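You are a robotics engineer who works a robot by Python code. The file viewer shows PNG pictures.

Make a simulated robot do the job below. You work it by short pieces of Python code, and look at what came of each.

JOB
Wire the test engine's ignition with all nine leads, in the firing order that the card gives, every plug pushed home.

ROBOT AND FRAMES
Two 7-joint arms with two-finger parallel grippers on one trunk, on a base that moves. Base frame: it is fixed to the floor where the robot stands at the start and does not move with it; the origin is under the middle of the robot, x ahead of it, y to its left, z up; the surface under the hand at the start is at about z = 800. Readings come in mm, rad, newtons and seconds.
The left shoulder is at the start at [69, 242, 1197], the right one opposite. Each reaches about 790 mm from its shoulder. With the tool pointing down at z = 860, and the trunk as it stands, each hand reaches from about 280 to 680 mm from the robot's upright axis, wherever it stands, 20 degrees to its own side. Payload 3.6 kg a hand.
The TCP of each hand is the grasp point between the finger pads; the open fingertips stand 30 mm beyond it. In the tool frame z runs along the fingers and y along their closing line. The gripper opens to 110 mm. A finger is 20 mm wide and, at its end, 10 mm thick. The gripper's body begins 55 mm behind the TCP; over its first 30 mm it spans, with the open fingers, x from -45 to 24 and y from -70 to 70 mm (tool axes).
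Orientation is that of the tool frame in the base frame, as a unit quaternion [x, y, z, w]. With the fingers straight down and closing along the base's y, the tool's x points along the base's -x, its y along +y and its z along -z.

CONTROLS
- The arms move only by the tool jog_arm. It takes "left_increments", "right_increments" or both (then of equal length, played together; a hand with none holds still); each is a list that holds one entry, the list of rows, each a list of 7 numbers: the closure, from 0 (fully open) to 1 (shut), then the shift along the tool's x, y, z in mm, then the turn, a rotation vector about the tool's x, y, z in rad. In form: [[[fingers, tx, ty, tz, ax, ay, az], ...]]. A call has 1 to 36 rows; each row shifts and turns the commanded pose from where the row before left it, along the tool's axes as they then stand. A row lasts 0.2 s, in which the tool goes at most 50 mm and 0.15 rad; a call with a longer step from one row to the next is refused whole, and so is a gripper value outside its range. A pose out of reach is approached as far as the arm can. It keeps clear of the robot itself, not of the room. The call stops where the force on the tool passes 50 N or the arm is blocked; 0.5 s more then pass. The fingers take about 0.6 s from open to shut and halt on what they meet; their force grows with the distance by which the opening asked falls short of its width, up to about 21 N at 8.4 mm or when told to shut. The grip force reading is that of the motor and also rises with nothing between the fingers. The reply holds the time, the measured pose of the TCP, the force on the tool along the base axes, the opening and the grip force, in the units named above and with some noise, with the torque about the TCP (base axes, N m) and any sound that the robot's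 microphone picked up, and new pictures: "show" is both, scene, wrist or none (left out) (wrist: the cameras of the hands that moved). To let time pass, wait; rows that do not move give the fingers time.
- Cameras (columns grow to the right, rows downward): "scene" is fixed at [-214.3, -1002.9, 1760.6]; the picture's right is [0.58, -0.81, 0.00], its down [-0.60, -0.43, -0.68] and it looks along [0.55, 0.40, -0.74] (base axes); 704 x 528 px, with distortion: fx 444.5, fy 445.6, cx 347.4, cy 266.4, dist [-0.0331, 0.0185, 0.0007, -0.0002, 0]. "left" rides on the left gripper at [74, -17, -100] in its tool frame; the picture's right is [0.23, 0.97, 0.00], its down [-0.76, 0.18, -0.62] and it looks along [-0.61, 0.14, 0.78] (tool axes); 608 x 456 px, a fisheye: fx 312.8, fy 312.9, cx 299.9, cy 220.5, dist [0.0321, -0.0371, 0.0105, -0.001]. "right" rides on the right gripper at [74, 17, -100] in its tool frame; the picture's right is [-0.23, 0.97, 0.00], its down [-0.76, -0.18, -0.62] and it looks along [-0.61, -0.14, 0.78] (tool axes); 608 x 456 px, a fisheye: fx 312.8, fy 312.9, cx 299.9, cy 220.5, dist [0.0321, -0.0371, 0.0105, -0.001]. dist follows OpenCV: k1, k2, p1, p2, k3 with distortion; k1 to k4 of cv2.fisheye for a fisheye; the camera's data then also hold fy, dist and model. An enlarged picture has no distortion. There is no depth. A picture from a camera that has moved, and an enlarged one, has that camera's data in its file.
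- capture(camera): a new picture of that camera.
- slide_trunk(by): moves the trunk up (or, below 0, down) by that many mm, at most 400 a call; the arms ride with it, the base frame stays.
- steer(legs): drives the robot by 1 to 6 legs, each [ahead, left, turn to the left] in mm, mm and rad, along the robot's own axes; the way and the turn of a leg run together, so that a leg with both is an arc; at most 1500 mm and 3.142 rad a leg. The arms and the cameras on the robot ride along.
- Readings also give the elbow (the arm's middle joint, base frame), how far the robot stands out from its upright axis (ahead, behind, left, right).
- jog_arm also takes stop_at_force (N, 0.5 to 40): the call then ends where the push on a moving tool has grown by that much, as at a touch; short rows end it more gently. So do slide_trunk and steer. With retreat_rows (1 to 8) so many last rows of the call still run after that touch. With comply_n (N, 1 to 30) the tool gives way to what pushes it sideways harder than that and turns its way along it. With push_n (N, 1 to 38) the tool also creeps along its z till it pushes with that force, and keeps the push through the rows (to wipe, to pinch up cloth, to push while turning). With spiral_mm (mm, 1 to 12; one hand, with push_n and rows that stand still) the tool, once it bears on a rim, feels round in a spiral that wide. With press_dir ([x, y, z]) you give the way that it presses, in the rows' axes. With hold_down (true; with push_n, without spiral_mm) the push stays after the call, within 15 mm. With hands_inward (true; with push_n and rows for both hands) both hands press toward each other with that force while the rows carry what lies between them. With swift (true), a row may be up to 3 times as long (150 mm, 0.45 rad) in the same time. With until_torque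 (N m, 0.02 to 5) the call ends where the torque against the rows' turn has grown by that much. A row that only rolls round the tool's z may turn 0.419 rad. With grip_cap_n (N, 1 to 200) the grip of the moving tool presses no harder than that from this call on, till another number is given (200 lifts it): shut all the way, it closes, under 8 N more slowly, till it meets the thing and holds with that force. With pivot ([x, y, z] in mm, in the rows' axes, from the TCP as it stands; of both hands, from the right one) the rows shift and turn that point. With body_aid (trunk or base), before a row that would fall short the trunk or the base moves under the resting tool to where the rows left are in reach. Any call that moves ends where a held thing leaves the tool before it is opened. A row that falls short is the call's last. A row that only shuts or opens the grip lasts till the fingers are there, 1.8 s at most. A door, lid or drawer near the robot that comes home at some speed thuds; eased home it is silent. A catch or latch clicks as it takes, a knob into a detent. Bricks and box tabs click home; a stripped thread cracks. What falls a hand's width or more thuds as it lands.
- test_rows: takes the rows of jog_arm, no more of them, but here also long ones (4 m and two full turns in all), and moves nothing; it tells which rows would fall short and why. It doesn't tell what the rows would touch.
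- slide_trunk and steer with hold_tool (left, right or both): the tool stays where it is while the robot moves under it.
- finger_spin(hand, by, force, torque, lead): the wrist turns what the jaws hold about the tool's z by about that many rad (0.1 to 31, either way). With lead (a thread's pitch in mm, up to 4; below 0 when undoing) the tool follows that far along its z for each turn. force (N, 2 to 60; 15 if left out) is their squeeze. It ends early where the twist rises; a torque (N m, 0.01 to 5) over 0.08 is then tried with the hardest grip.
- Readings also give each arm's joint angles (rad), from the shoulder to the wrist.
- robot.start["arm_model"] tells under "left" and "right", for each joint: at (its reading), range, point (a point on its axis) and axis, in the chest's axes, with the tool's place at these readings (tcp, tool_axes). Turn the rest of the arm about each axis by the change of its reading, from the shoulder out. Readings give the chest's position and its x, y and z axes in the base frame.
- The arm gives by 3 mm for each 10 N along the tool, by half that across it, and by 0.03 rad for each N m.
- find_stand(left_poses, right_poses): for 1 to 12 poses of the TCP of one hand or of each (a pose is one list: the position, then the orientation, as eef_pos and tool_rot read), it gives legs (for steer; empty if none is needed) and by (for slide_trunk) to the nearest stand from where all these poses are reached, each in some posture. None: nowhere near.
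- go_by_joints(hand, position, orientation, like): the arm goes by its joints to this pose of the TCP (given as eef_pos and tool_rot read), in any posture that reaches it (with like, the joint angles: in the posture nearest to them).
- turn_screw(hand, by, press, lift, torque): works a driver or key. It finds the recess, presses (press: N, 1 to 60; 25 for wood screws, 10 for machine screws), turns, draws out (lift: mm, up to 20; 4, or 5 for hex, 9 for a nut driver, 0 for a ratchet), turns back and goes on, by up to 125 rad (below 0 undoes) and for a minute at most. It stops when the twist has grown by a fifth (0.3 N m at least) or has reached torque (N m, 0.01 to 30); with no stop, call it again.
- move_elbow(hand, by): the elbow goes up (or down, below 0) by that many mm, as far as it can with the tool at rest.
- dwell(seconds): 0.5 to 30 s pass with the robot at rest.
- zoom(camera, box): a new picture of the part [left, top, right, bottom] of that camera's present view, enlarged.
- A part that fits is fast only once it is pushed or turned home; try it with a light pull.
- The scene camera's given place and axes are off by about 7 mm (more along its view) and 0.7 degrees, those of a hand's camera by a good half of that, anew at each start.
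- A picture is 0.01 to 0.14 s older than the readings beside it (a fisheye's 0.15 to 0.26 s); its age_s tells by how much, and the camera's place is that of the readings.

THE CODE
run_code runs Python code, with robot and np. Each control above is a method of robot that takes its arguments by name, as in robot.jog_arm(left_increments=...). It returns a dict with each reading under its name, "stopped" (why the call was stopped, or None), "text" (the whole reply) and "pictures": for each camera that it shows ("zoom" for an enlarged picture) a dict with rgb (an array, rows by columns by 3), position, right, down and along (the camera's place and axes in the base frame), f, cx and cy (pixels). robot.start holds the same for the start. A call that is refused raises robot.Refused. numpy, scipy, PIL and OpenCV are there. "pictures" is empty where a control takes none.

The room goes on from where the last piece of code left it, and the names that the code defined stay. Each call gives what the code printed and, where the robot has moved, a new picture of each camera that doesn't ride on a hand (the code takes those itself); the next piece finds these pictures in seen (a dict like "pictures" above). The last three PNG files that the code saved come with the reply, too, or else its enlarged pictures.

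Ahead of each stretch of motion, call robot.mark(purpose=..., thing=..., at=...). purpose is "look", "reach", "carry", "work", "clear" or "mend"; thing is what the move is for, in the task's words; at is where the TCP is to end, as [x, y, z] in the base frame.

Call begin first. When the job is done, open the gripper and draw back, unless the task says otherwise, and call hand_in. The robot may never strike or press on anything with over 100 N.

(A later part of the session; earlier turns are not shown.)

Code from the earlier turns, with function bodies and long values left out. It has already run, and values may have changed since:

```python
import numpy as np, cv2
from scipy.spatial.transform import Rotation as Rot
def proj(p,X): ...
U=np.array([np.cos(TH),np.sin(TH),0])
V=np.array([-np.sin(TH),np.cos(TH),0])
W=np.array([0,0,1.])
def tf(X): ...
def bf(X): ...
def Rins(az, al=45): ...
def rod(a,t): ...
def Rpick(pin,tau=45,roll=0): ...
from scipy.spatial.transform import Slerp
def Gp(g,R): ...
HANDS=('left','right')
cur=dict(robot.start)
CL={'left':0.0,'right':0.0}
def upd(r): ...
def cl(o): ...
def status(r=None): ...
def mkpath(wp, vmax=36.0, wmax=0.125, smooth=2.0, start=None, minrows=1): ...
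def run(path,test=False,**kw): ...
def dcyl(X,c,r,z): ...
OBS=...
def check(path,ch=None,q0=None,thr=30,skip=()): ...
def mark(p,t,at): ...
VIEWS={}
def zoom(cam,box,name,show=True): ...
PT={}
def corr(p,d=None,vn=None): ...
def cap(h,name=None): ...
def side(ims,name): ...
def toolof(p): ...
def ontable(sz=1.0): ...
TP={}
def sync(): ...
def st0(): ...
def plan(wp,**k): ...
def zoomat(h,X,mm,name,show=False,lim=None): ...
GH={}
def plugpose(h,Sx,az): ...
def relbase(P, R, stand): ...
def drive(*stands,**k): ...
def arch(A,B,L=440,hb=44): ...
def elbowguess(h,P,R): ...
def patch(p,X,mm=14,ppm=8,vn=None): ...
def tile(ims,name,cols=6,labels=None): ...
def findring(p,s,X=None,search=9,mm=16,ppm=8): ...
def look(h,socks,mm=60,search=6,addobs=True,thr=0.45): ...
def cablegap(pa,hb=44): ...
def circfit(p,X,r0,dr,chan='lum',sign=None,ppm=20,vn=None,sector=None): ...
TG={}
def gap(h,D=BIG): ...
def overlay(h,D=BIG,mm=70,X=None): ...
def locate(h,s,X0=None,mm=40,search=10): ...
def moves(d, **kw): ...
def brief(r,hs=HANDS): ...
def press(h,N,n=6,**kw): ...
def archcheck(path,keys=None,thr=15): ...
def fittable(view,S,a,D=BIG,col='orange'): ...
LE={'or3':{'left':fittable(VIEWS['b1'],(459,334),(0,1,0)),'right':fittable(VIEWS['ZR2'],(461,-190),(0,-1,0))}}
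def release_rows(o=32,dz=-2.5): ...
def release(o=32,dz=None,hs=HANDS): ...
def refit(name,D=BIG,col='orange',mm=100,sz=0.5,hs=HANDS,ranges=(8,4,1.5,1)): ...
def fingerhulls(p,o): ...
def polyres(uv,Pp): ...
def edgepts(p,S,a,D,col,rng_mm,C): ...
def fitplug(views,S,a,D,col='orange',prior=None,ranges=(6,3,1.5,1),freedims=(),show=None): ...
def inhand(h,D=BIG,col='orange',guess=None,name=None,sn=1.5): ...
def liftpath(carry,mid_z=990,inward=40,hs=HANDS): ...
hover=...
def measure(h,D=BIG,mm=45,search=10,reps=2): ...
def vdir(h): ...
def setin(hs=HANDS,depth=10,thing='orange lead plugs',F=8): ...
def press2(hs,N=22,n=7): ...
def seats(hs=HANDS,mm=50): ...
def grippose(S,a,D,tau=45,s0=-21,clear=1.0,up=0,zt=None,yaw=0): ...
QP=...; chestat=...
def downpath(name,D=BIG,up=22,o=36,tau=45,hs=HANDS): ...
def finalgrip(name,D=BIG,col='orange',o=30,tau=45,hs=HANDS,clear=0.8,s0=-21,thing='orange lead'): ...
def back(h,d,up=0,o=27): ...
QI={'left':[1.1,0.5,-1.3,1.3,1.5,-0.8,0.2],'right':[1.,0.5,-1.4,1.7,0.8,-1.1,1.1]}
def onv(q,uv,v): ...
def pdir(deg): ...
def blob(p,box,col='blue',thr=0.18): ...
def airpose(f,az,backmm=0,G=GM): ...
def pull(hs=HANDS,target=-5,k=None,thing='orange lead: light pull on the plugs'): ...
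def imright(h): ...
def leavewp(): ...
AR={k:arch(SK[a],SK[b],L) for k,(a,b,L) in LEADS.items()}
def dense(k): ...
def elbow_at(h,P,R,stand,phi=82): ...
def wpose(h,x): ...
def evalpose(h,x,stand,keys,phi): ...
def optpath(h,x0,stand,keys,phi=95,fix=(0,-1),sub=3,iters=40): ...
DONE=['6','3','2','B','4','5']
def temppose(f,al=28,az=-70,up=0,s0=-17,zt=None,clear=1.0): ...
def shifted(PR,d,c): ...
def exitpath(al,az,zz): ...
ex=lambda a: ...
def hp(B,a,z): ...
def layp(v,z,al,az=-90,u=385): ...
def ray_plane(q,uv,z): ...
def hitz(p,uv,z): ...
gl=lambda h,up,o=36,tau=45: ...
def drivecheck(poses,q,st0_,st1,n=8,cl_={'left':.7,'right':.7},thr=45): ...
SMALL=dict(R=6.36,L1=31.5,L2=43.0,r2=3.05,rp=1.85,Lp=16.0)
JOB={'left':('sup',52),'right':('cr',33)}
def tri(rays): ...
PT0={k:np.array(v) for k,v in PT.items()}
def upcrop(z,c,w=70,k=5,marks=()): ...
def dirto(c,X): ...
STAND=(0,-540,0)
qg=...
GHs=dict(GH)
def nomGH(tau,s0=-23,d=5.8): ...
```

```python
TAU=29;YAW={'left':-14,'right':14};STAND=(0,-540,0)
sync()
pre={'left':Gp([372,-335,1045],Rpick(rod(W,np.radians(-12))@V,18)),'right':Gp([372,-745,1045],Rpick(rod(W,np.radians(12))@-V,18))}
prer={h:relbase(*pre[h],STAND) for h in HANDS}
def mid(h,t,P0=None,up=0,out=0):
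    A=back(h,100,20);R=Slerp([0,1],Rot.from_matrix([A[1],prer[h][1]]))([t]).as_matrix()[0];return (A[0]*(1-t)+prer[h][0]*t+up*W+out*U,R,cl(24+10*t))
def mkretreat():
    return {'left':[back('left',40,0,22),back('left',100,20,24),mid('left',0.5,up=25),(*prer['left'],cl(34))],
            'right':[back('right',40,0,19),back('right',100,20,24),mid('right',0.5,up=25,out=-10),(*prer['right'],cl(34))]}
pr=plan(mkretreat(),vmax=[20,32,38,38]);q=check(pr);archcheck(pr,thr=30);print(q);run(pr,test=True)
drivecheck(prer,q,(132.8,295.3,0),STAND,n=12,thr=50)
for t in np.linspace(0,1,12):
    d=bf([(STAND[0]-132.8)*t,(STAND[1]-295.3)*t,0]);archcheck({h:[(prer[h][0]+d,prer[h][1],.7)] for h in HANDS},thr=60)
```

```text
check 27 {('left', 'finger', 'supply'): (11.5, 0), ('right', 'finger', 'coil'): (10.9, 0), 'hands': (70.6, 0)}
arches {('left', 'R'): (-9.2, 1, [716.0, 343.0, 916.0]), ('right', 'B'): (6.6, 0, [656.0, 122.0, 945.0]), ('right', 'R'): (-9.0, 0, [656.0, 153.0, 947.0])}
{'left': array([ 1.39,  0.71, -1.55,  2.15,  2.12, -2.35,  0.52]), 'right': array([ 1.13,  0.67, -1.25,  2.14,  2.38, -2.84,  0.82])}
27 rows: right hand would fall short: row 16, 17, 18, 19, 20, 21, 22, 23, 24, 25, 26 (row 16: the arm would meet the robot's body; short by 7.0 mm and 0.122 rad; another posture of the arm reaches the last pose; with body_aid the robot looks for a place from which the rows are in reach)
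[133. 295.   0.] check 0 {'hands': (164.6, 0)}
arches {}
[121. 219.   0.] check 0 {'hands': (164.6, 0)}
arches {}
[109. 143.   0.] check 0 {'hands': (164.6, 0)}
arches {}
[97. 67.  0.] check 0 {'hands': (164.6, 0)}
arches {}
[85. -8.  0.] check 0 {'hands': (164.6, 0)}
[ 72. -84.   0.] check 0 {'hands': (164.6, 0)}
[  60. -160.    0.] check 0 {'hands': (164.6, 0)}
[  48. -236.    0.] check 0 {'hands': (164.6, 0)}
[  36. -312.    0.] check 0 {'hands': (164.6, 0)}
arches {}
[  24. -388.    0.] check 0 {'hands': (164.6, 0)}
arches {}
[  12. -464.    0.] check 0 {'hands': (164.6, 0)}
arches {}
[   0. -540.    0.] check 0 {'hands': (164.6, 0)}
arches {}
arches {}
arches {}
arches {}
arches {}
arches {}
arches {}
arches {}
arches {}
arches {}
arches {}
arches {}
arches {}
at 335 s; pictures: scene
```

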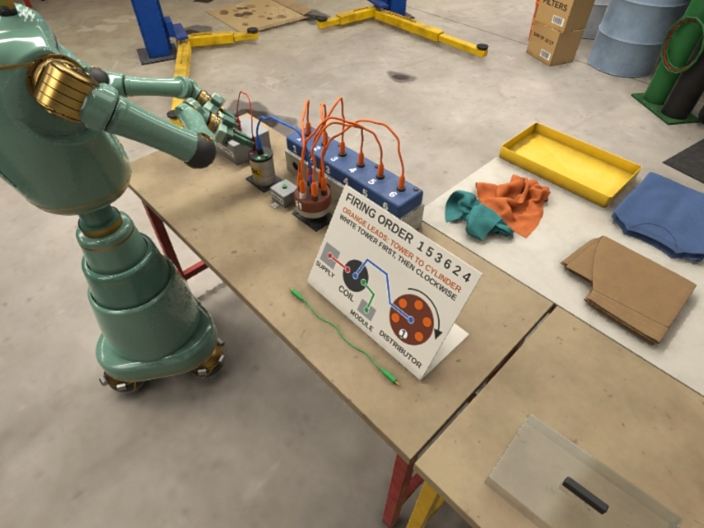

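```python
def mkretreat2(tau_r,zr,azm,alm,ur=372):
    pre['right']=Gp([ur,-745,zr],Rpick(rod(W,np.radians(12))@-V,tau_r));prer['right']=relbase(*pre['right'],STAND)
    A=back('right',100,20);m=0.5*(A[0]+prer['right'][0])+15*W-5*U
    return {'left':[back('left',40,0,22),back('left',100,20,24),mid('left',0.5,up=25),(*prer['left'],cl(34))],
            'right':[back('right',40,0,19),back('right',100,20,24),(m,Rins(azm,alm),cl(29)),(*prer['right'],cl(34))]}
for args in[(18,1045,-40,35),(5,1045,-40,35),(5,1000,-40,35),(18,980,-40,30),(-10,1045,-40,35),(10,1000,-45,40,400)]:
    pr=plan(mkretreat2(*args),vmax=[20,32,38,38]);print(args,end=' ');q=check(pr,thr=0);print(q['right']);run(pr,test=True)
```

```text
(18, 1045, -40, 35) check 28 {'hands': (70.6, 0)}
[ 1.56  0.69 -1.74  2.14  2.05 -2.13  0.42]
28 rows: every row is in reach
(5, 1045, -40, 35) check 27 {'hands': (70.6, 0)}
[ 1.47  0.85 -1.6   2.15  1.99 -1.93  0.15]
27 rows: every row is in reach
(5, 1000, -40, 35) check 27 {'hands': (70.6, 0)}
[ 1.45  0.82 -1.73  2.11  1.82 -1.77  0.09]
27 rows: every row is in reach
(18, 980, -40, 30) check 28 {'hands': (70.6, 0)}
[ 1.38  0.67 -1.76  2.06  1.82 -2.05  0.35]
28 rows: every row is in reach
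(-10, 1045, -40, 35) check 26 {'hands': (70.6, 0)}
[ 1.37  0.99 -1.49  2.12  2.   -1.67 -0.16]
26 rows: every row is in reach
(10, 1000, -45, 40, 400) check 28 {'hands': (70.6, 0)}
[ 1.65  0.7  -1.96  2.    1.84 -1.65  0.06]
28 rows: every row is in reach
at 335 s; pictures: scene
```

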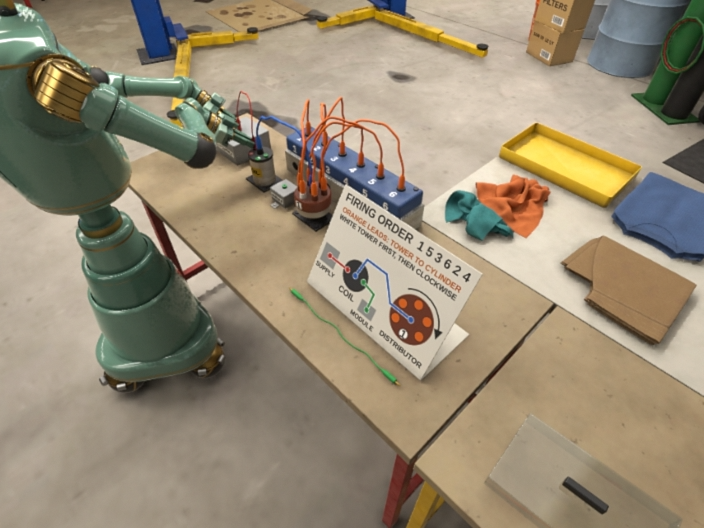

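```python
wp=mkretreat2(14,1030,-40,35);pr=plan(wp,vmax=[20,32,38,38]);q=check(pr,thr=30);archcheck(pr,thr=25);rt=run(pr,test=True)
assert 'every row' in rt['text']
mark('clear','red lead',prer['right'][0])
sync();k={}
for h,o in(('left',22),('right',18.5)):
    d=np.clip(cur[h+'_wrist_force'][2]/1.8,-3,0);k[h+'_increments']=[[[cl(o)]+[float(x) for x in TP[h][1].T@(d*W)]+[0.,0.,0.],[cl(o),0,0,0,0,0,0]]];CL[h]=cl(o)
r=upd(robot.jog_arm(**k));brief(r);sync()
pr=plan(mkretreat2(14,1030,-40,35),vmax=[20,32,38,38]);r=run(pr);status(r)
zs=zoom('scene',[190,70,370,205],'sc10',False)
if not r['stopped']:
    mark('reach','green lead',pre['right'][0]);r=drive(STAND);status(r)
    side([cap('left','l10')['rgb'],cap('right','r10')['rgb'],zs['rgb']],'hands2.png')
    side(refit('green',SMALL,'green',mm=110,sz=0.3,ranges=(8,4,1.5,1)),'fit.png')
```

```text
check 28 {('left', 'finger', 'supply'): (11.5, 0), ('right', 'finger', 'coil'): (10.9, 0), 'hands': (70.6, 0)}
arches {('left', 'R'): (-9.2, 1, [716.0, 343.0, 916.0]), ('right', 'B'): (6.6, 0, [656.0, 122.0, 945.0]), ('right', 'R'): (-9.0, 0, [656.0, 153.0, 947.0])}
28 rows: every row is in reach
stopped: None
  left tcp [701.6 361.6 923.1] F [-0.5 -0.5 -0.1] meanF None M [-0.01, 0.0, -0.02] open 21.9
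  right tcp [634.2 165.7 954.8] F [ 0.1 -1.2 -0.7] meanF None M [-0.01, -0.02, -0.01] open 18.3
  > left joints allow a turn about the tool's z of: [6.283, -3.665]
  > right joints allow a turn about the tool's z of: [1.396, -6.109]
left tcp(t) [ 506.5  486.2 1070.6] F [0.1 0.2 0.3] open 34.2 gf 0.0 q [ 1.43  0.7  -1.58  2.15  2.13 -2.33  0.53] el [ 435.  714. 1267.]
right tcp(t) [ 500.2   89.2 1051.9] F [ 0.5  0.8 -0.6] open 33.8 gf 0.1 q [ 1.39  0.74 -1.58  2.14  2.   -2.18  0.38] el [ 409. -141. 1255.]
base [132.8 295.3] -1.0 chest z 1316.6 t 341.7
left tcp(t) [ 367.5 -349.8 1069.5] F [-0.3  0.3 -0.6] open 34.2 gf 0.1 q [ 1.43  0.7  -1.58  2.15  2.13 -2.33  0.53] el [ 294. -126. 1264.]
right tcp(t) [ 370.2 -744.3 1052.7] F [ 0.8  0.  -0.2] open 33.8 gf 0.0 q [ 1.39  0.74 -1.58  2.14  2.01 -2.18  0.38] el [ 281. -977. 1258.]
base [  -0.6 -542.9] -0.0 chest z 1316.6 t 347.7
left plug [ 406.51 -346.62  806.34] [-0.  1. -0.] 155 0.16 change [ 0.21  0.38 -0.02]
right plug [ 407.58 -733.4   806.33] [ 0. -1.  0.] 155 0.15 change [ 0.13 -1.51  0.  ]
at 348 s; pictures: scene, hands2.png, fit.png
```

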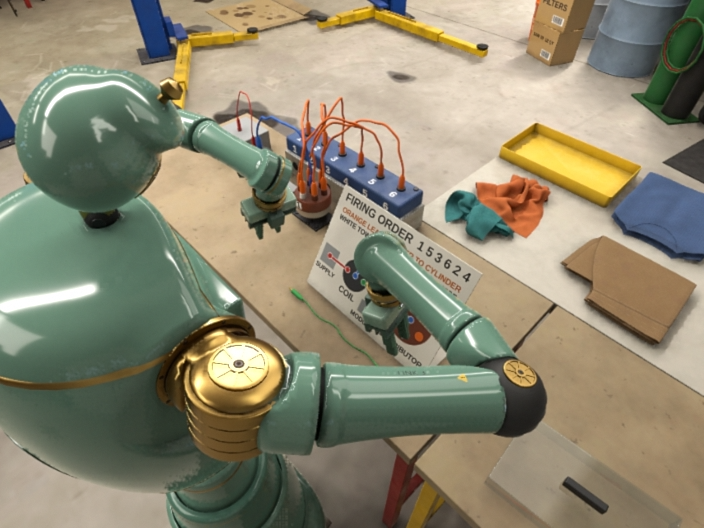

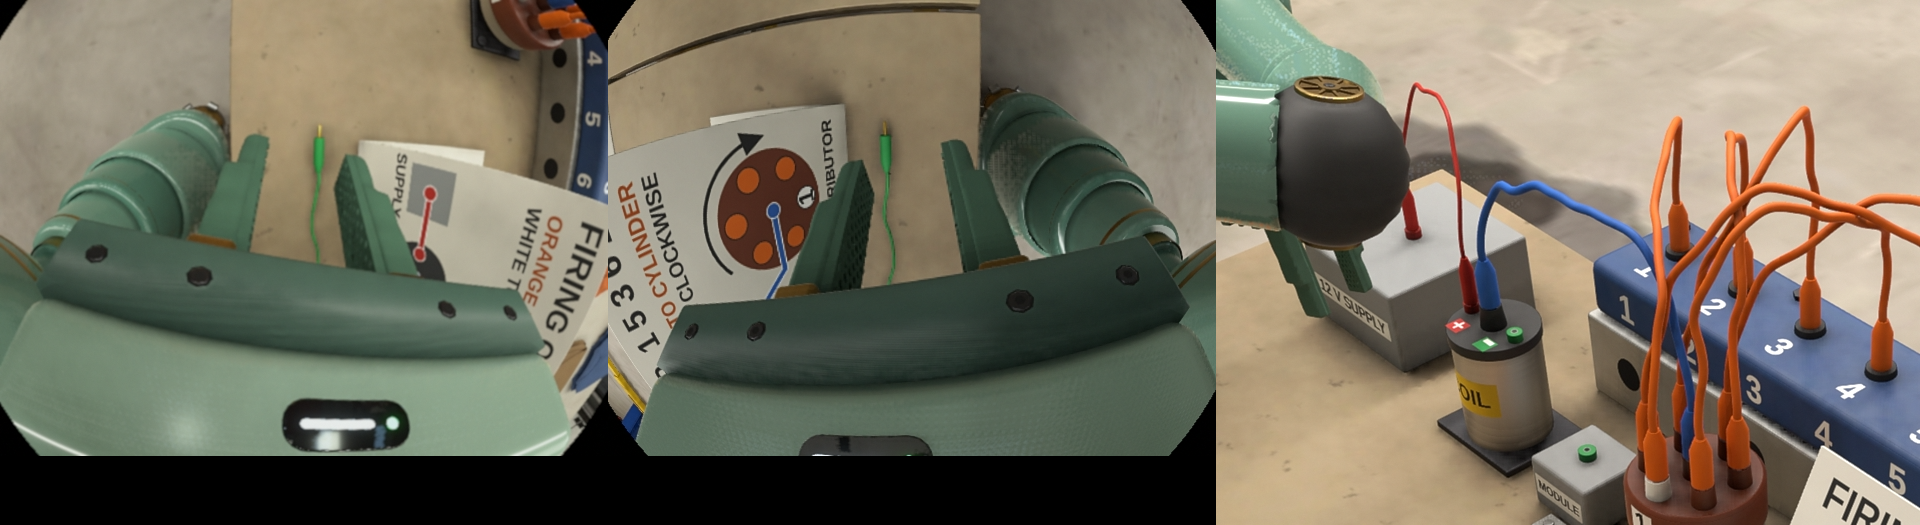

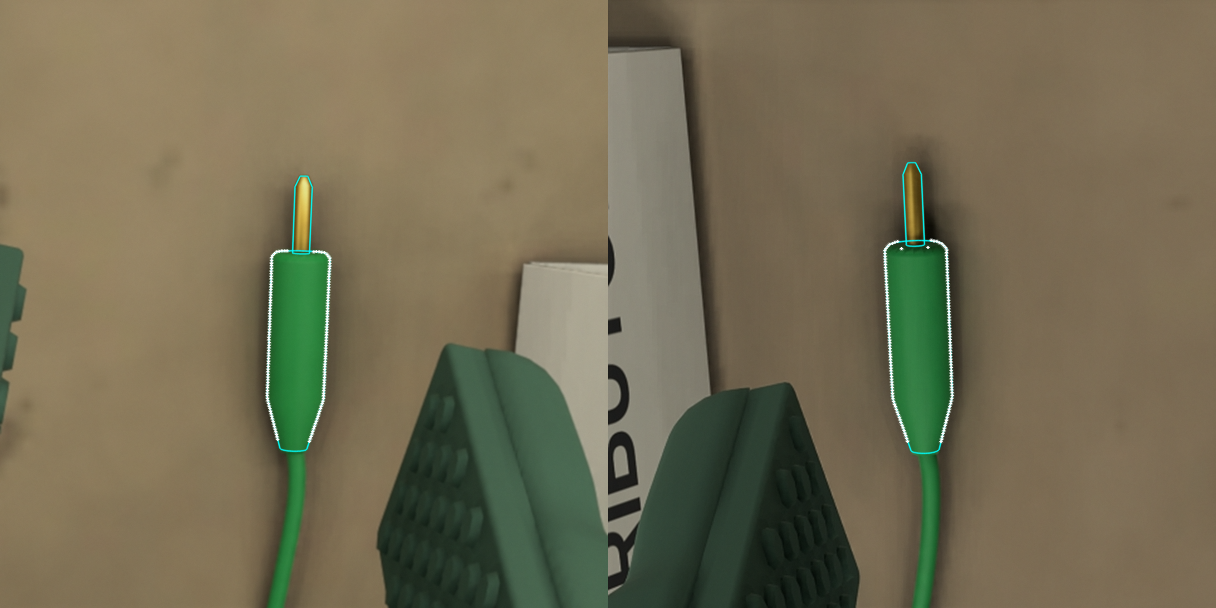

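```python
zl=VIEWS['t_green_left_%d'%int(cur['clock'])];zr=VIEWS['t_green_right_%d'%int(cur['clock'])]
c1_=tf(hitz(zl,(524,263),802));c2_=tf(hitz(zr,(680-608,48),802));print(c1_,c2_)
def downpath2(name,D,o,tau,s0,up=22):
    wp={h:[(*grippose(LE[name][h]['S'],LE[name][h]['a'],D,tau=tau,up=up+k,yaw=YAW[h],s0=s0),cl(o)) for k in(50,0)] for h in HANDS}
    return plan(wp,vmax=[36,22])
pd=downpath2('green',SMALL,30,TAU,-23);check(pd,thr=45);rt=run(pd,test=True)
if 'every row' in rt['text'] and min(c1_[0],c2_[0])>445:
    mark('reach','green lead',pd['right'][-1][0]);r=run(pd);status(r)
    side(refit('green',SMALL,'green',mm=85,sz=0.5,ranges=(7,4,1.5,1)),'fit.png')
```

```text
[ 457.33 -348.6   802.  ] [ 453.41 -771.26  802.  ]
check 10 {'hands': (34.8, 10), ('left', 'finger', 'table'): (23.0, 10), ('left', 'finger', 'card'): (30.7, 10), ('right', 'finger', 'table'): (23.0, 10), ('right', 'finger', 'card'): (29.8, 10), ('left', 'body', 'card'): (36.2, 10), ('right', 'body', 'card'): (35.4, 10)}
10 rows: every row is in reach
left tcp(t) [ 407.5 -375.7  851.9] F [-0.5 -0.9  0.1] open 29.8 gf 0.1 q [ 0.96  0.37 -1.64  1.49  1.38 -2.06  0.15] el [ 279. -217. 1129.]
right tcp(t) [ 406.6 -703.5  857.3] F [-0.   0.6 -0.5] open 30.4 gf 0.0 q [ 1.03  0.34 -1.72  1.48  1.44 -2.03  0.19] el [ 288. -866. 1140.]
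base [  -0.5 -542.8] -0.0 chest z 1316.7 t 350.1
left plug [ 404.49 -349.85  805.18] [-0.    1.    0.01] 156 0.42 change [-2.03 -3.23 -1.16]
right plug [ 408.37 -731.76  805.48] [ 0.   -1.    0.01] 156 0.23 change [ 0.79  1.64 -0.85]
at 350 s; pictures: scene, fit.png
```

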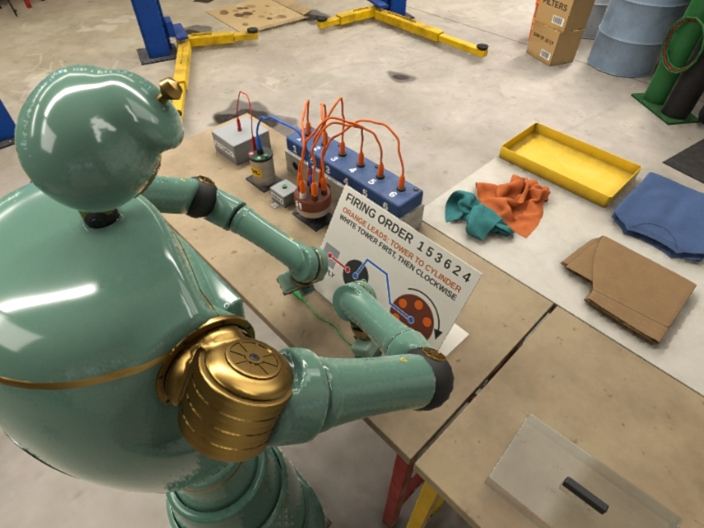

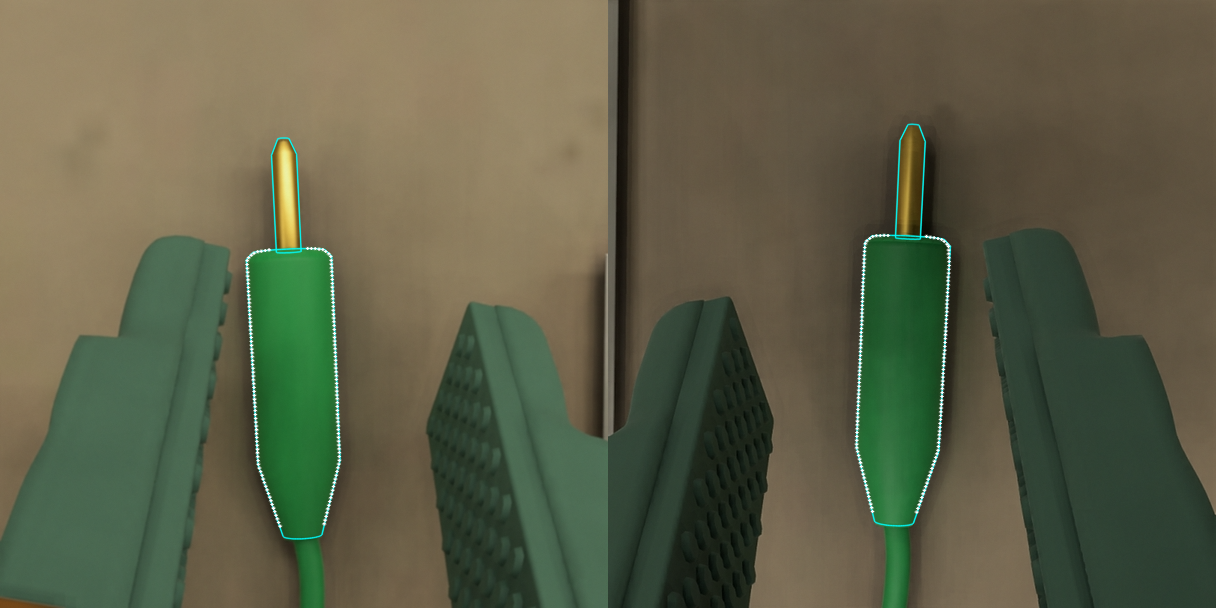

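```python
for h in HANDS:
    f0=LE['green'][h];z=zoomat(h,f0['S']-14*f0['a'],75,'grc'+h)
    f=fitplug([z],f0['S'],f0['a'],SMALL,'green',prior=ontable(0.05),ranges=(4,2,1,1),freedims=('R','L1','L2','r2'));print(h,tf(f['S']),tf(f['a']),{k:round(float(v),2) for k,v in f['D'].items()},f['n'],f['rms'])
    P,R=toolof(z);print('   corner height',tf(P+R@np.array([-10,0,30.]))[2]-800)
    z=VIEWS['redc'+h];f0=LE['red'][h];f=fitplug([z],f0['S'],f0['a'],SMALL,'red',prior=ontable(0.05),ranges=(4,2,1,1),freedims=('R','L1','L2','r2'));print('   red',{k:round(float(v),2) for k,v in f['D'].items()})
side([np.zeros((4,4,3))],'n.png')
```

```text
left [ 404.38 -349.98  806.26] [-0.  1. -0.] {'R': 6.26, 'L1': 31.32, 'L2': 42.95, 'r2': 2.88, 'rp': 1.85, 'Lp': 16.0} 156 0.09
   corner height 20.566264924574853
   red {'R': 6.36, 'L1': 31.75, 'L2': 43.02, 'r2': 3.11, 'rp': 1.85, 'Lp': 16.0}
right [ 408.26 -731.6   806.32] [ 0. -1. -0.] {'R': 6.32, 'L1': 30.96, 'L2': 42.95, 'r2': 2.88, 'rp': 1.85, 'Lp': 16.0} 156 0.2
   corner height 23.932949028835765
   red {'R': 6.37, 'L1': 31.17, 'L2': 42.96, 'r2': 2.93, 'rp': 1.85, 'Lp': 16.0}
at 350 s; pictures: none, as the robot has not moved
```

```python
SG=dict(R=6.28,L1=31.2,L2=42.95,r2=2.88,rp=1.85,Lp=16.0)
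r=finalgrip('green',SG,'green',o=26,tau=TAU,clear=0.3,s0=-23,thing='green lead')
for h in HANDS:
    s,a=GH[h];print(h,'depth from corner',(s-[-10,0,30])@np.array([a[2],0,-a[0]]),'along',(s-[-10,0,30])@a)
```

```text
left plug [ 404.46 -350.    805.87] [-0.  1. -0.] 156 0.16 change [-0.02 -0.15  0.69]
right plug [ 408.28 -731.62  806.42] [ 0. -1.  0.] 156 0.19 change [-0.08  0.14  0.94]
left step [ -1.81  -1.34 -20.7 ]
right step [ -0.03   0.47 -23.52]
stopped: None
  left tcp [ 406.1 -374.6  834.8] F [ 0.6 -0.4  0.2] meanF None M [-0.01, 0.02, 0.0] open 26.1
  right tcp [ 406.7 -702.4  832.9] F [-1.   0.2  0.1] meanF None M [0.03, 0.0, -0.02] open 26.0
  > left joints allow a turn about the tool's z of: [3.142, -3.665]
  > right joints allow a turn about the tool's z of: [3.665, -3.142]
stopped: None
  left tcp [ 405.  -377.1  835.8] F [-0.2  0.7  2.1] meanF [-0. -0.  1.] M [-0.01, 0.0, 0.01] open 11.6
  right tcp [ 407.4 -702.7  832.3] F [ 0.  -0.7  3.5] meanF [-0.6  0.   2. ] M [0.02, 0.01, 0.02] open 11.6
  > left joints allow a turn about the tool's z of: [3.142, -3.665]
  > right joints allow a turn about the tool's z of: [3.665, -3.142]
left in hand: shoulder [11.15 -1.17 35.18] angle 61.0 -1.8 tip [25.14 -1.67 42.93] 84 0.34
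right in hand: shoulder [14.59  0.24 35.92] angle 60.7 -0.1 tip [28.54  0.21 43.75] 79 0.38
left depth from corner 5.713766032228599 along 21.042924203257506
right depth from corner 6.880424361853432 along 24.339448500109345
at 353 s; pictures: scene, down.png, fit.png
```

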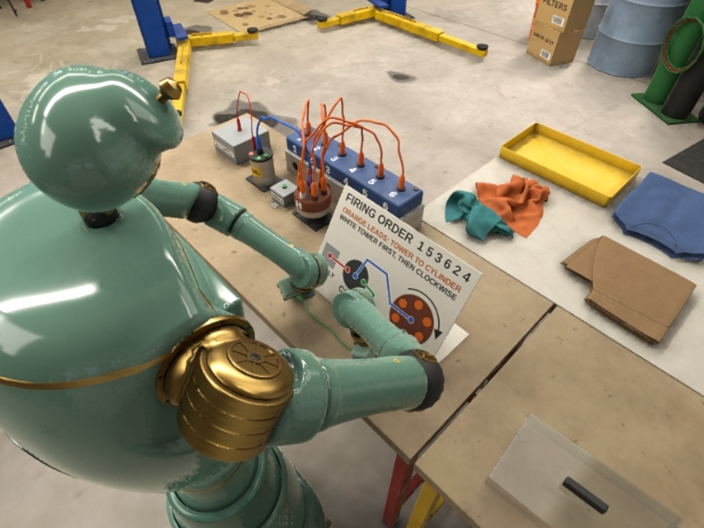

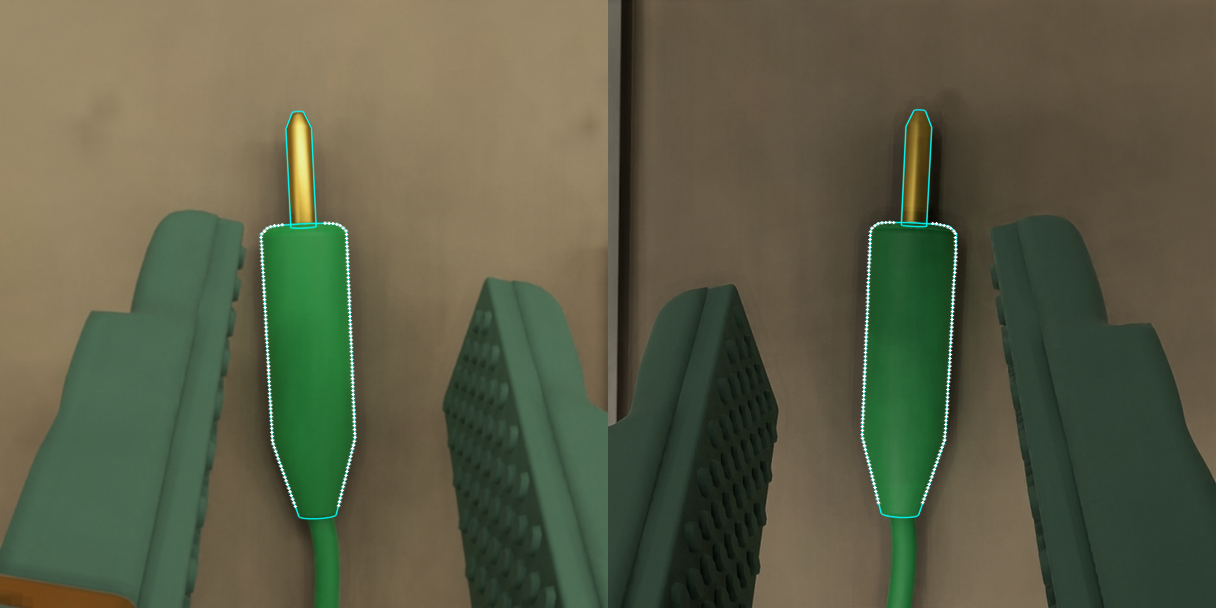

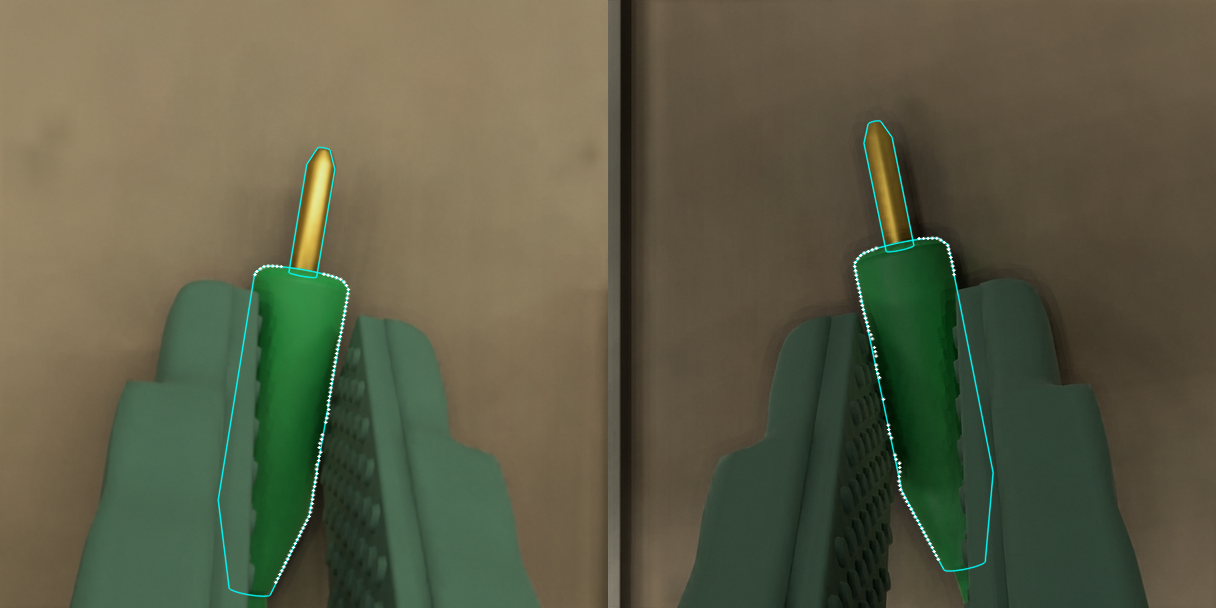

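```python
G0=dict(GH)
def depth(h):
    s,a=GH[h];return round(float((s-[-10,0,30])@np.array([a[2],0,-a[0]])),2)
for h in HANDS:
    for k in range(2):
        f=inhand(h,SG,'green',guess=G0[h],sn=20);print('   depth',depth(h))
    GH[h]=G0[h]
    P,R=toolof(cap(h));print(h,'corner z',tf(P+R@np.array([-10,0,30.]))[2]-800)
ims=[zoomat(h,TP[h][0]+TP[h][1]@(GH[h][0]-14*GH[h][1]),68,'g'+h)['rgb'] for h in (sync() or HANDS)]
side([np.clip(np.asarray(i)*1.5,0,255) for i in ims],'g.png')
```

```text
left in hand: shoulder [11.05 -1.15 35.47] angle 61.0 -1.8 tip [25.04 -1.66 43.22] 85 0.38
   depth 5.42
left in hand: shoulder [11.08 -1.17 35.37] angle 61.0 -1.8 tip [25.07 -1.68 43.13] 85 0.37
   depth 5.53
left corner z 3.048405495809675
right in hand: shoulder [14.82  0.31 35.36] angle 60.4 -0.3 tip [28.73  0.24 43.25] 82 0.29
   depth 7.59
right in hand: shoulder [14.77  0.29 35.51] angle 60.5 -0.2 tip [28.69  0.24 43.39] 80 0.31
   depth 7.41
right corner z 0.8769010377880022
at 353 s; pictures: g.png
```

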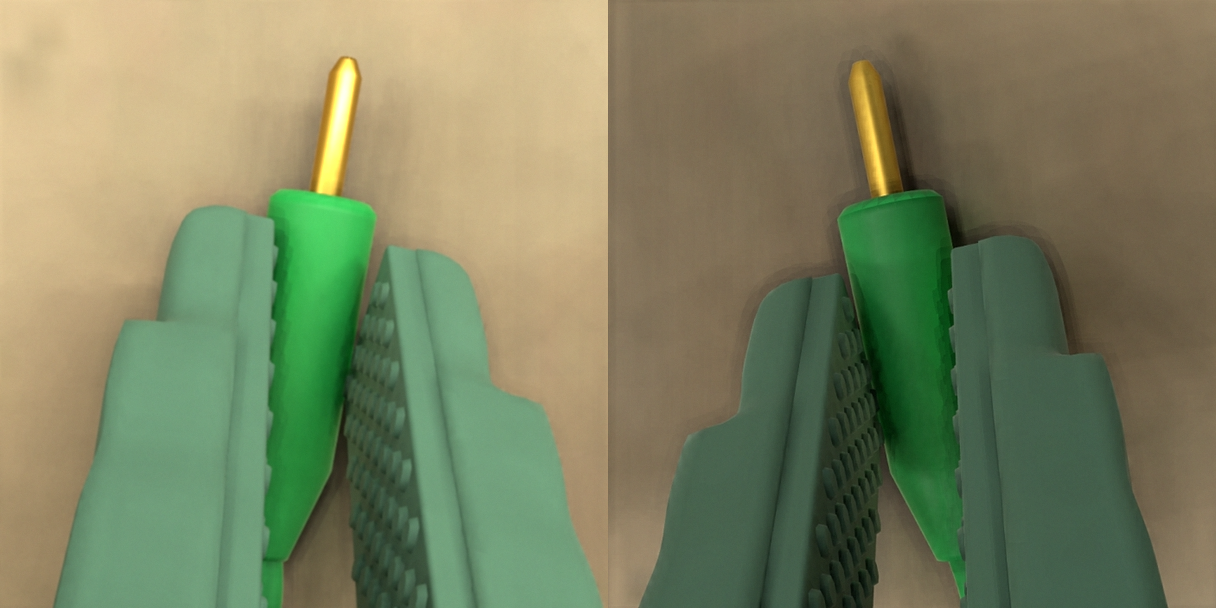

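```python
JOB={'left':('cg',-27),'right':('mod',-8)};STAND=(100,-40,0)
cw={'left':plugpose('left',bf([560,150,1010]),22),'right':plugpose('right',bf([560,-55,1000]),-14)}
carry={h:relbase(*cw[h],STAND) for h in HANDS}
sync();wp={}
for h in HANDS:
    P,R=TP[h];a=R@GH[h][1];a[2]=0;a/=np.linalg.norm(a);g=P+24*R[:,2]
    gm=0.62*g+0.38*(carry[h][0]+24*carry[h][1][:,2])-25*U;gm[2]=950;Rm=Rpick(rod(W,np.radians(-12 if h=='left' else 12))@a,-8)
    wp[h]=[(P+40*W-5*a-3*U,Rpick(a,24)),(gm-24*Rm[:,2],Rm),carry[h]]
pl=plan(wp,vmax=[25,38,38]);q=check(pl,thr=45);print(cablegap(pl),q);run(pl,test=True)
drivecheck(carry,q,(-0.5,-542.8,0),STAND,n=8,cl_={'left':1,'right':1},thr=65)
waitL=plugpose('left',bf([585,120,965]),28)
w2={'left':[plugpose('left',bf([575,135,990]),25),waitL,waitL,waitL],'right':[plugpose('right',bf([625,-25,950]),-9),hover('right',35,2),hover('right',10),hover('right',-16)]}
pc=mkpath(w2,start={h:(*cw[h],1.) for h in HANDS},vmax=[30,25,14,14]);q2=check(pc,chestat(STAND),q,thr=45);archcheck(pc,thr=35);print(cablegap(pc),q2)
Pm,Rm_=pc['right'][-1][:2]
w3={'left':[waitL,plugpose('left',bf([600,100,980]),10),plugpose('left',bf([638,80,985]),-22),hover('left',32,3),hover('left',8),hover('left',-16)],
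    'right':[(Pm-40*Rm_[:,2],Rm_,cl(24)),(Pm-100*Rm_[:,2]+15*W-30*V,Rm_,cl(24)),(bf([490,-170,975]),Rins(-22,52),cl(24)),None,None,None]}
p3=mkpath(w3,start={h:pc[h][-1] for h in HANDS},vmax=[20,30,32,22,14,14]);q3=check(p3,chestat(STAND),q2,thr=45);archcheck(p3,thr=35);print(q3)
```

```text
check 24 {('left', 'finger', 'table'): (3.0, 0), ('left', 'finger', 'card'): (29.3, 0), ('left', 'body', 'card'): (27.1, 0), ('right', 'finger', 'table'): (0.8, 0), ('right', 'finger', 'card'): (27.3, 0), ('right', 'body', 'card'): (24.5, 0), 'hands': (27.2, 0)}
[294, 292, 285, 277, 270, 263, 257, 252, 245, 238, 231, 224, 219, 214, 210, 207, 205, 203, 202, 202, 202, 203, 204, 205, 205] {'left': array([ 0.17,  0.91, -0.63,  2.28,  0.36, -0.96,  1.01]), 'right': array([ 0.41,  0.3 , -1.03,  2.08,  0.12, -1.53,  1.34])}
24 rows: every row is in reach
[  -0. -543.    0.] check 0 {'hands': (102.7, 0)}
arches {}
[  14. -471.    0.] check 0 {'hands': (102.7, 0)}
arches {}
[  28. -399.    0.] check 0 {'hands': (102.7, 0)}
arches {}
[  43. -327.    0.] check 0 {('right', 'finger', 'card'): (58.4, 0), 'hands': (102.7, 0)}
[  57. -255.    0.] check 0 {'hands': (102.7, 0)}
[  71. -184.    0.] check 0 {'hands': (102.7, 0)}
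arches {}
[  86. -112.    0.] check 0 {'hands': (102.7, 0)}
arches {}
[100. -40.   0.] check 0 {'hands': (102.7, 0)}
arches {}
check 11 {'hands': (55.2, 8), ('right', 'finger', 'module'): (12.2, 11), ('right', 'body', 'dist'): (37.4, 11)}
arches {('right', '5'): (31.5, 10, [638.0, -115.0, 956.0])}
[205, 202, 192, 181, 173, 165, 160, 162, 168, 175, 180, 182] {'left': array([ 0.28,  0.81, -0.76,  2.05,  0.33, -0.76,  0.84]), 'right': array([ 0.55,  0.06, -1.15,  1.24, -0.27, -1.05,  1.62])}
check 16 {('right', 'body', 'dist'): (37.4, 0), ('right', 'finger', 'module'): (12.2, 0), 'hands': (46.1, 6), ('left', 'finger', 'coil'): (9.3, 16)}
arches {('left', 'B'): (3.8, 16, [656.0, 122.0, 945.0]), ('right', '5'): (31.5, 0, [638.0, -115.0, 956.0])}
{'left': array([ 0.34, -0.06, -0.61,  1.45, -0.43, -1.49,  1.6 ]), 'right': array([ 0.34,  0.79, -1.05,  2.24,  0.26, -1.21,  1.3 ])}
at 353 s; pictures: scene
```

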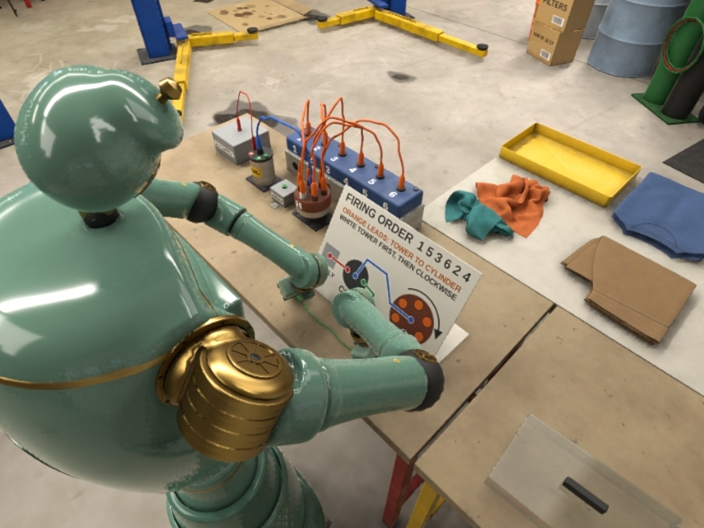

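```python
mark('carry','green lead to the module and the coil',carry['right'][0]);r=run(pl);status(r)
ims=[inhand(h,SG,'green')['ims'][0] for h in HANDS];side(ims,'fit.png');print([depth(h) for h in HANDS])
if not r['stopped'] and min(cur[h+'_opening'] for h in HANDS)>10:
    mark('carry','green lead to the module and the coil',cw['right'][0]);r=drive(STAND);status(r)
    side([cap(h)['rgb'] for h in HANDS],'hands.png')
```

```text
left tcp(t) [ 438.3 -342.9 1037.1] F [ 0.2  0.  -0.8] open 11.5 gf 21.1 q [ 0.17  0.9  -0.61  2.28  0.38 -0.96  0.99] el [  86.  -68. 1112.]
right tcp(t) [ 436.9 -567.6 1031.7] F [-0.   0.6 -0.6] open 11.6 gf 21.2 q [ 0.39  0.3  -0.99  2.09  0.13 -1.52  1.31] el [ 156. -861. 1034.]
base [  -0.5 -542.8] -0.0 chest z 1316.7 t 358.2
left in hand: shoulder [10.99 -0.79 35.58] angle 61.0 -0.8 tip [24.98 -1.01 43.34] 77 0.3
right in hand: shoulder [14.69  0.22 36.03] angle 60.5 -0.2 tip [28.61  0.15 43.92] 86 0.17
[5.31, 6.92]
left tcp(t) [ 544.9  159.3 1037.1] F [-1.1 -0.  -0.8] open 11.5 gf 20.8 q [ 0.17  0.9  -0.61  2.28  0.38 -0.96  0.99] el [ 202.  442. 1112.]
right tcp(t) [ 539.4  -66.5 1031.1] F [ 0.4 -0.2 -0.6] open 11.6 gf 21.6 q [ 0.39  0.3  -0.99  2.09  0.13 -1.52  1.31] el [ 252. -349. 1034.]
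base [100.5 -34.8] -1.2 chest z 1316.2 t 361.7
at 362 s; pictures: scene, fit.png, hands.png
```

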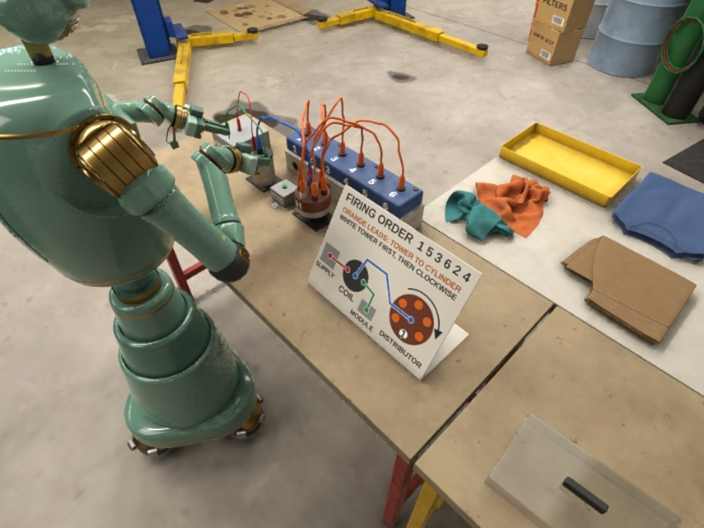

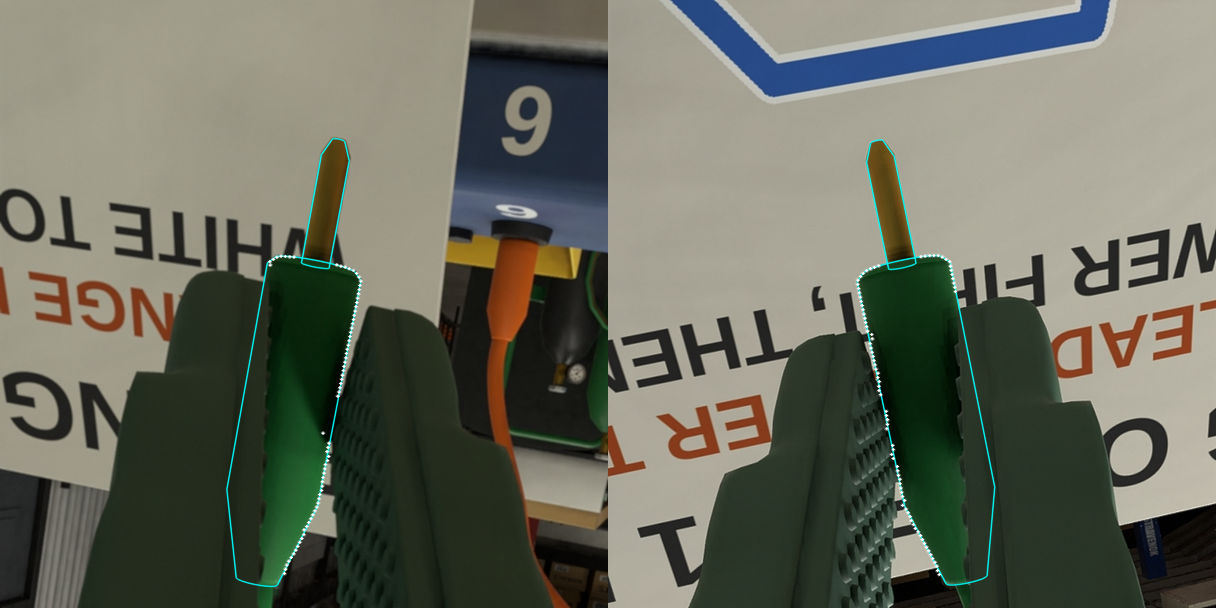

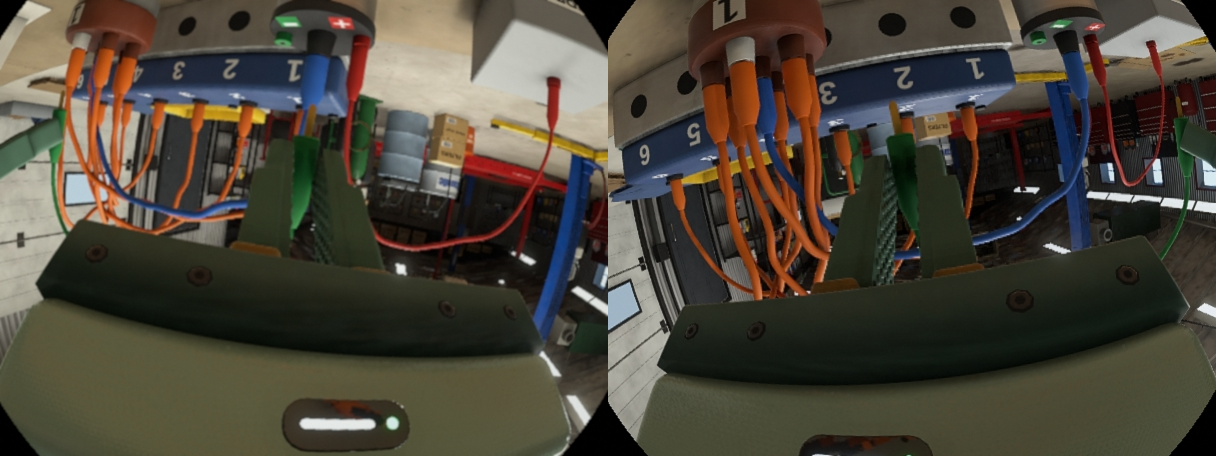

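```python
sync();ims=[]
def fingerbox(P,R,o):
    out=[]
    for y in(-o/2-5,o/2+5):
        out.append(np.array([[x,y,z] for x,z in[(-10,-5),(-10,30),(10,30),(10,-5)]])@R.T+P)
    return out
for h,o_ in(('left','right'),('right','left')):
    P,R=TP[h];S=P+R@GH[h][0];a=R@GH[h][1];z=zoomat(o_,S-10*a,80,'side_'+h);q=corr(z)
    f=fitplug([z],S,a,SG,'green',prior=lambda s,aa,D,q=q,S=S,a=a:[(s-S)@dirto(q['position'],S)[1]/0.3,(aa-a)@dirto(q['position'],S)[1]/0.005],ranges=(3,2,1))
    print(h,'shift',tf(f['S']-S),'axis',tf(f['a']),'was',tf(a),f['n'],f['rms'],'view',tf(dirto(q['position'],S)[1]))
    im=np.clip(f['ims'][0]*1.5,0,255).astype(np.uint8)
    for B in fingerbox(P,R,11.5):cv2.polylines(im,[np.round(proj(q,B)*8).astype(np.int32)],False,(255,255,0),1,cv2.LINE_AA,3)
    ims+=[im]
side(ims,'x.png')
JOB['right']=('mod',-12)
waitL=plugpose('left',bf([585,120,965]),28)
w2={'left':[plugpose('left',bf([575,135,990]),25),waitL,waitL,waitL],'right':[plugpose('right',bf([625,-25,950]),-12),hover('right',35,2),hover('right',10),hover('right',-16)]}
pc=plan(w2,vmax=[30,25,14,14]);q2=check(pc,thr=45);archcheck(pc,thr=35)
Pm,Rm_=pc['right'][-1][:2]
w3={'left':[waitL,plugpose('left',bf([600,100,980]),10),plugpose('left',bf([638,80,985]),-22),hover('left',32,3),hover('left',8),hover('left',-16)],
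    'right':[(Pm-40*Rm_[:,2],Rm_,cl(24)),(Pm-100*Rm_[:,2]+15*W-30*V,Rm_,cl(24)),(bf([490,-170,975]),Rins(-22,52),cl(24)),None,None,None]}
p3=mkpath(w3,start={h:pc[h][-1] for h in HANDS},vmax=[20,30,32,22,14,14]);check(p3,None,q2,thr=45)
run({h:pc[h]+p3[h][1:] for h in HANDS},test=True)
```

```text
left shift [ 1.28 -0.84 -0.72] axis [ 0.    0.02 -1.  ] was [ 0.    0.02 -1.  ] 33 1.78 view [ 0.54  0.84 -0.04]
right shift [ 2.35  1.38 -0.12] axis [-0.03 -0.01 -1.  ] was [-0.  0. -1.] 111 0.41 view [ 0.47 -0.88 -0.09]
check 11 {'hands': (59.6, 8), ('right', 'body', 'dist'): (31.5, 11), ('right', 'finger', 'module'): (12.4, 11)}
arches {('right', '5'): (25.3, 11, [638.0, -115.0, 956.0])}
check 16 {('right', 'body', 'dist'): (31.5, 0), ('right', 'finger', 'module'): (12.4, 0), 'hands': (55.6, 6), ('left', 'finger', 'coil'): (9.2, 16)}
27 rows: every row is in reach
at 362 s; pictures: scene, x.png
```

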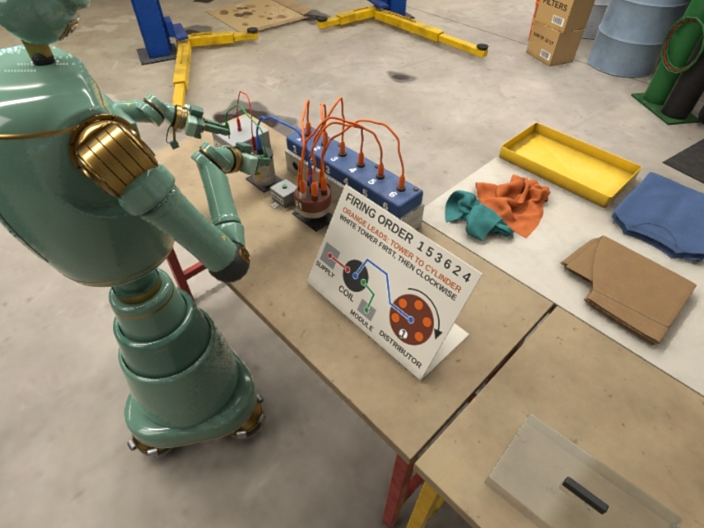

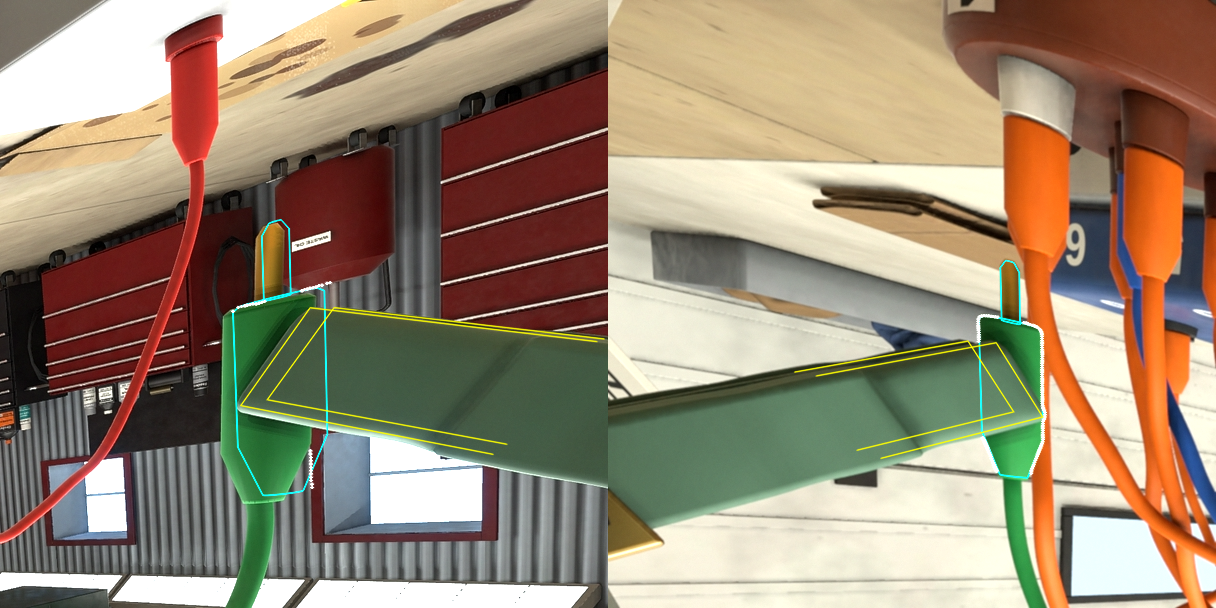

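```python
ims=[];GN={}
for h,o_ in(('left','right'),('right','left')):
    P,R=TP[h];S=P+R@GH[h][0];a=R@GH[h][1];z=VIEWS['side_'+h];q=corr(z);zo=zoomat(h,S-8*a,75,'own_'+h)
    dv=-R[:,0]*GH[h][1][2]+R[:,2]*GH[h][1][0]
    S0=S+(2.6 if h=='left' else 2.6)*dv;a0=a-(0.05 if h=='left' else 0.03)*dv
    f=fitplug([z,zo],S0,a0,SG,'green',ranges=(1.5,1,0.7));s2,a2=R.T@(f['S']-P),R.T@f['a']
    print(h,s2,a2,'angle %.1f %.1f'%(np.degrees(np.arctan2(a2[0],a2[2])),np.degrees(np.arcsin(a2[1]))),'tip shift fwd %.2f'%((f['S']+16*f['a']-S-16*a)@dv),'shoulder fwd %.2f'%((f['S']-S)@dv),f['n'],f['rms']);GN[h]=(s2,a2)
    im=np.clip(f['ims'][0]*1.5,0,255).astype(np.uint8)
    for B in fingerbox(P,R,11.5):cv2.polylines(im,[np.round(proj(q,B)*8).astype(np.int32)],False,(255,255,0),1,cv2.LINE_AA,3)
    c=proj(q,S-12*a)[0];x0,y0=int(c[0]-110),int(c[1]-170);ims.append(cv2.resize(im[y0:y0+340,x0:x0+220],None,fx=2.4,fy=2.4,interpolation=cv2.INTER_CUBIC))
    ims.append(np.clip(f['ims'][1][:,170:440]*1.5,0,255))
side(ims,'x.png')
```

```text
left [ 9.71 -0.   38.63] [ 0.89 -0.02  0.45] angle 63.2 -1.3 tip shift fwd 2.68 shoulder fwd 3.29 192 0.75
right [13.7   0.02 38.72] [0.89 0.02 0.46] angle 62.9 1.3 tip shift fwd 2.15 shoulder fwd 2.82 201 0.5
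at 362 s; pictures: x.png
```

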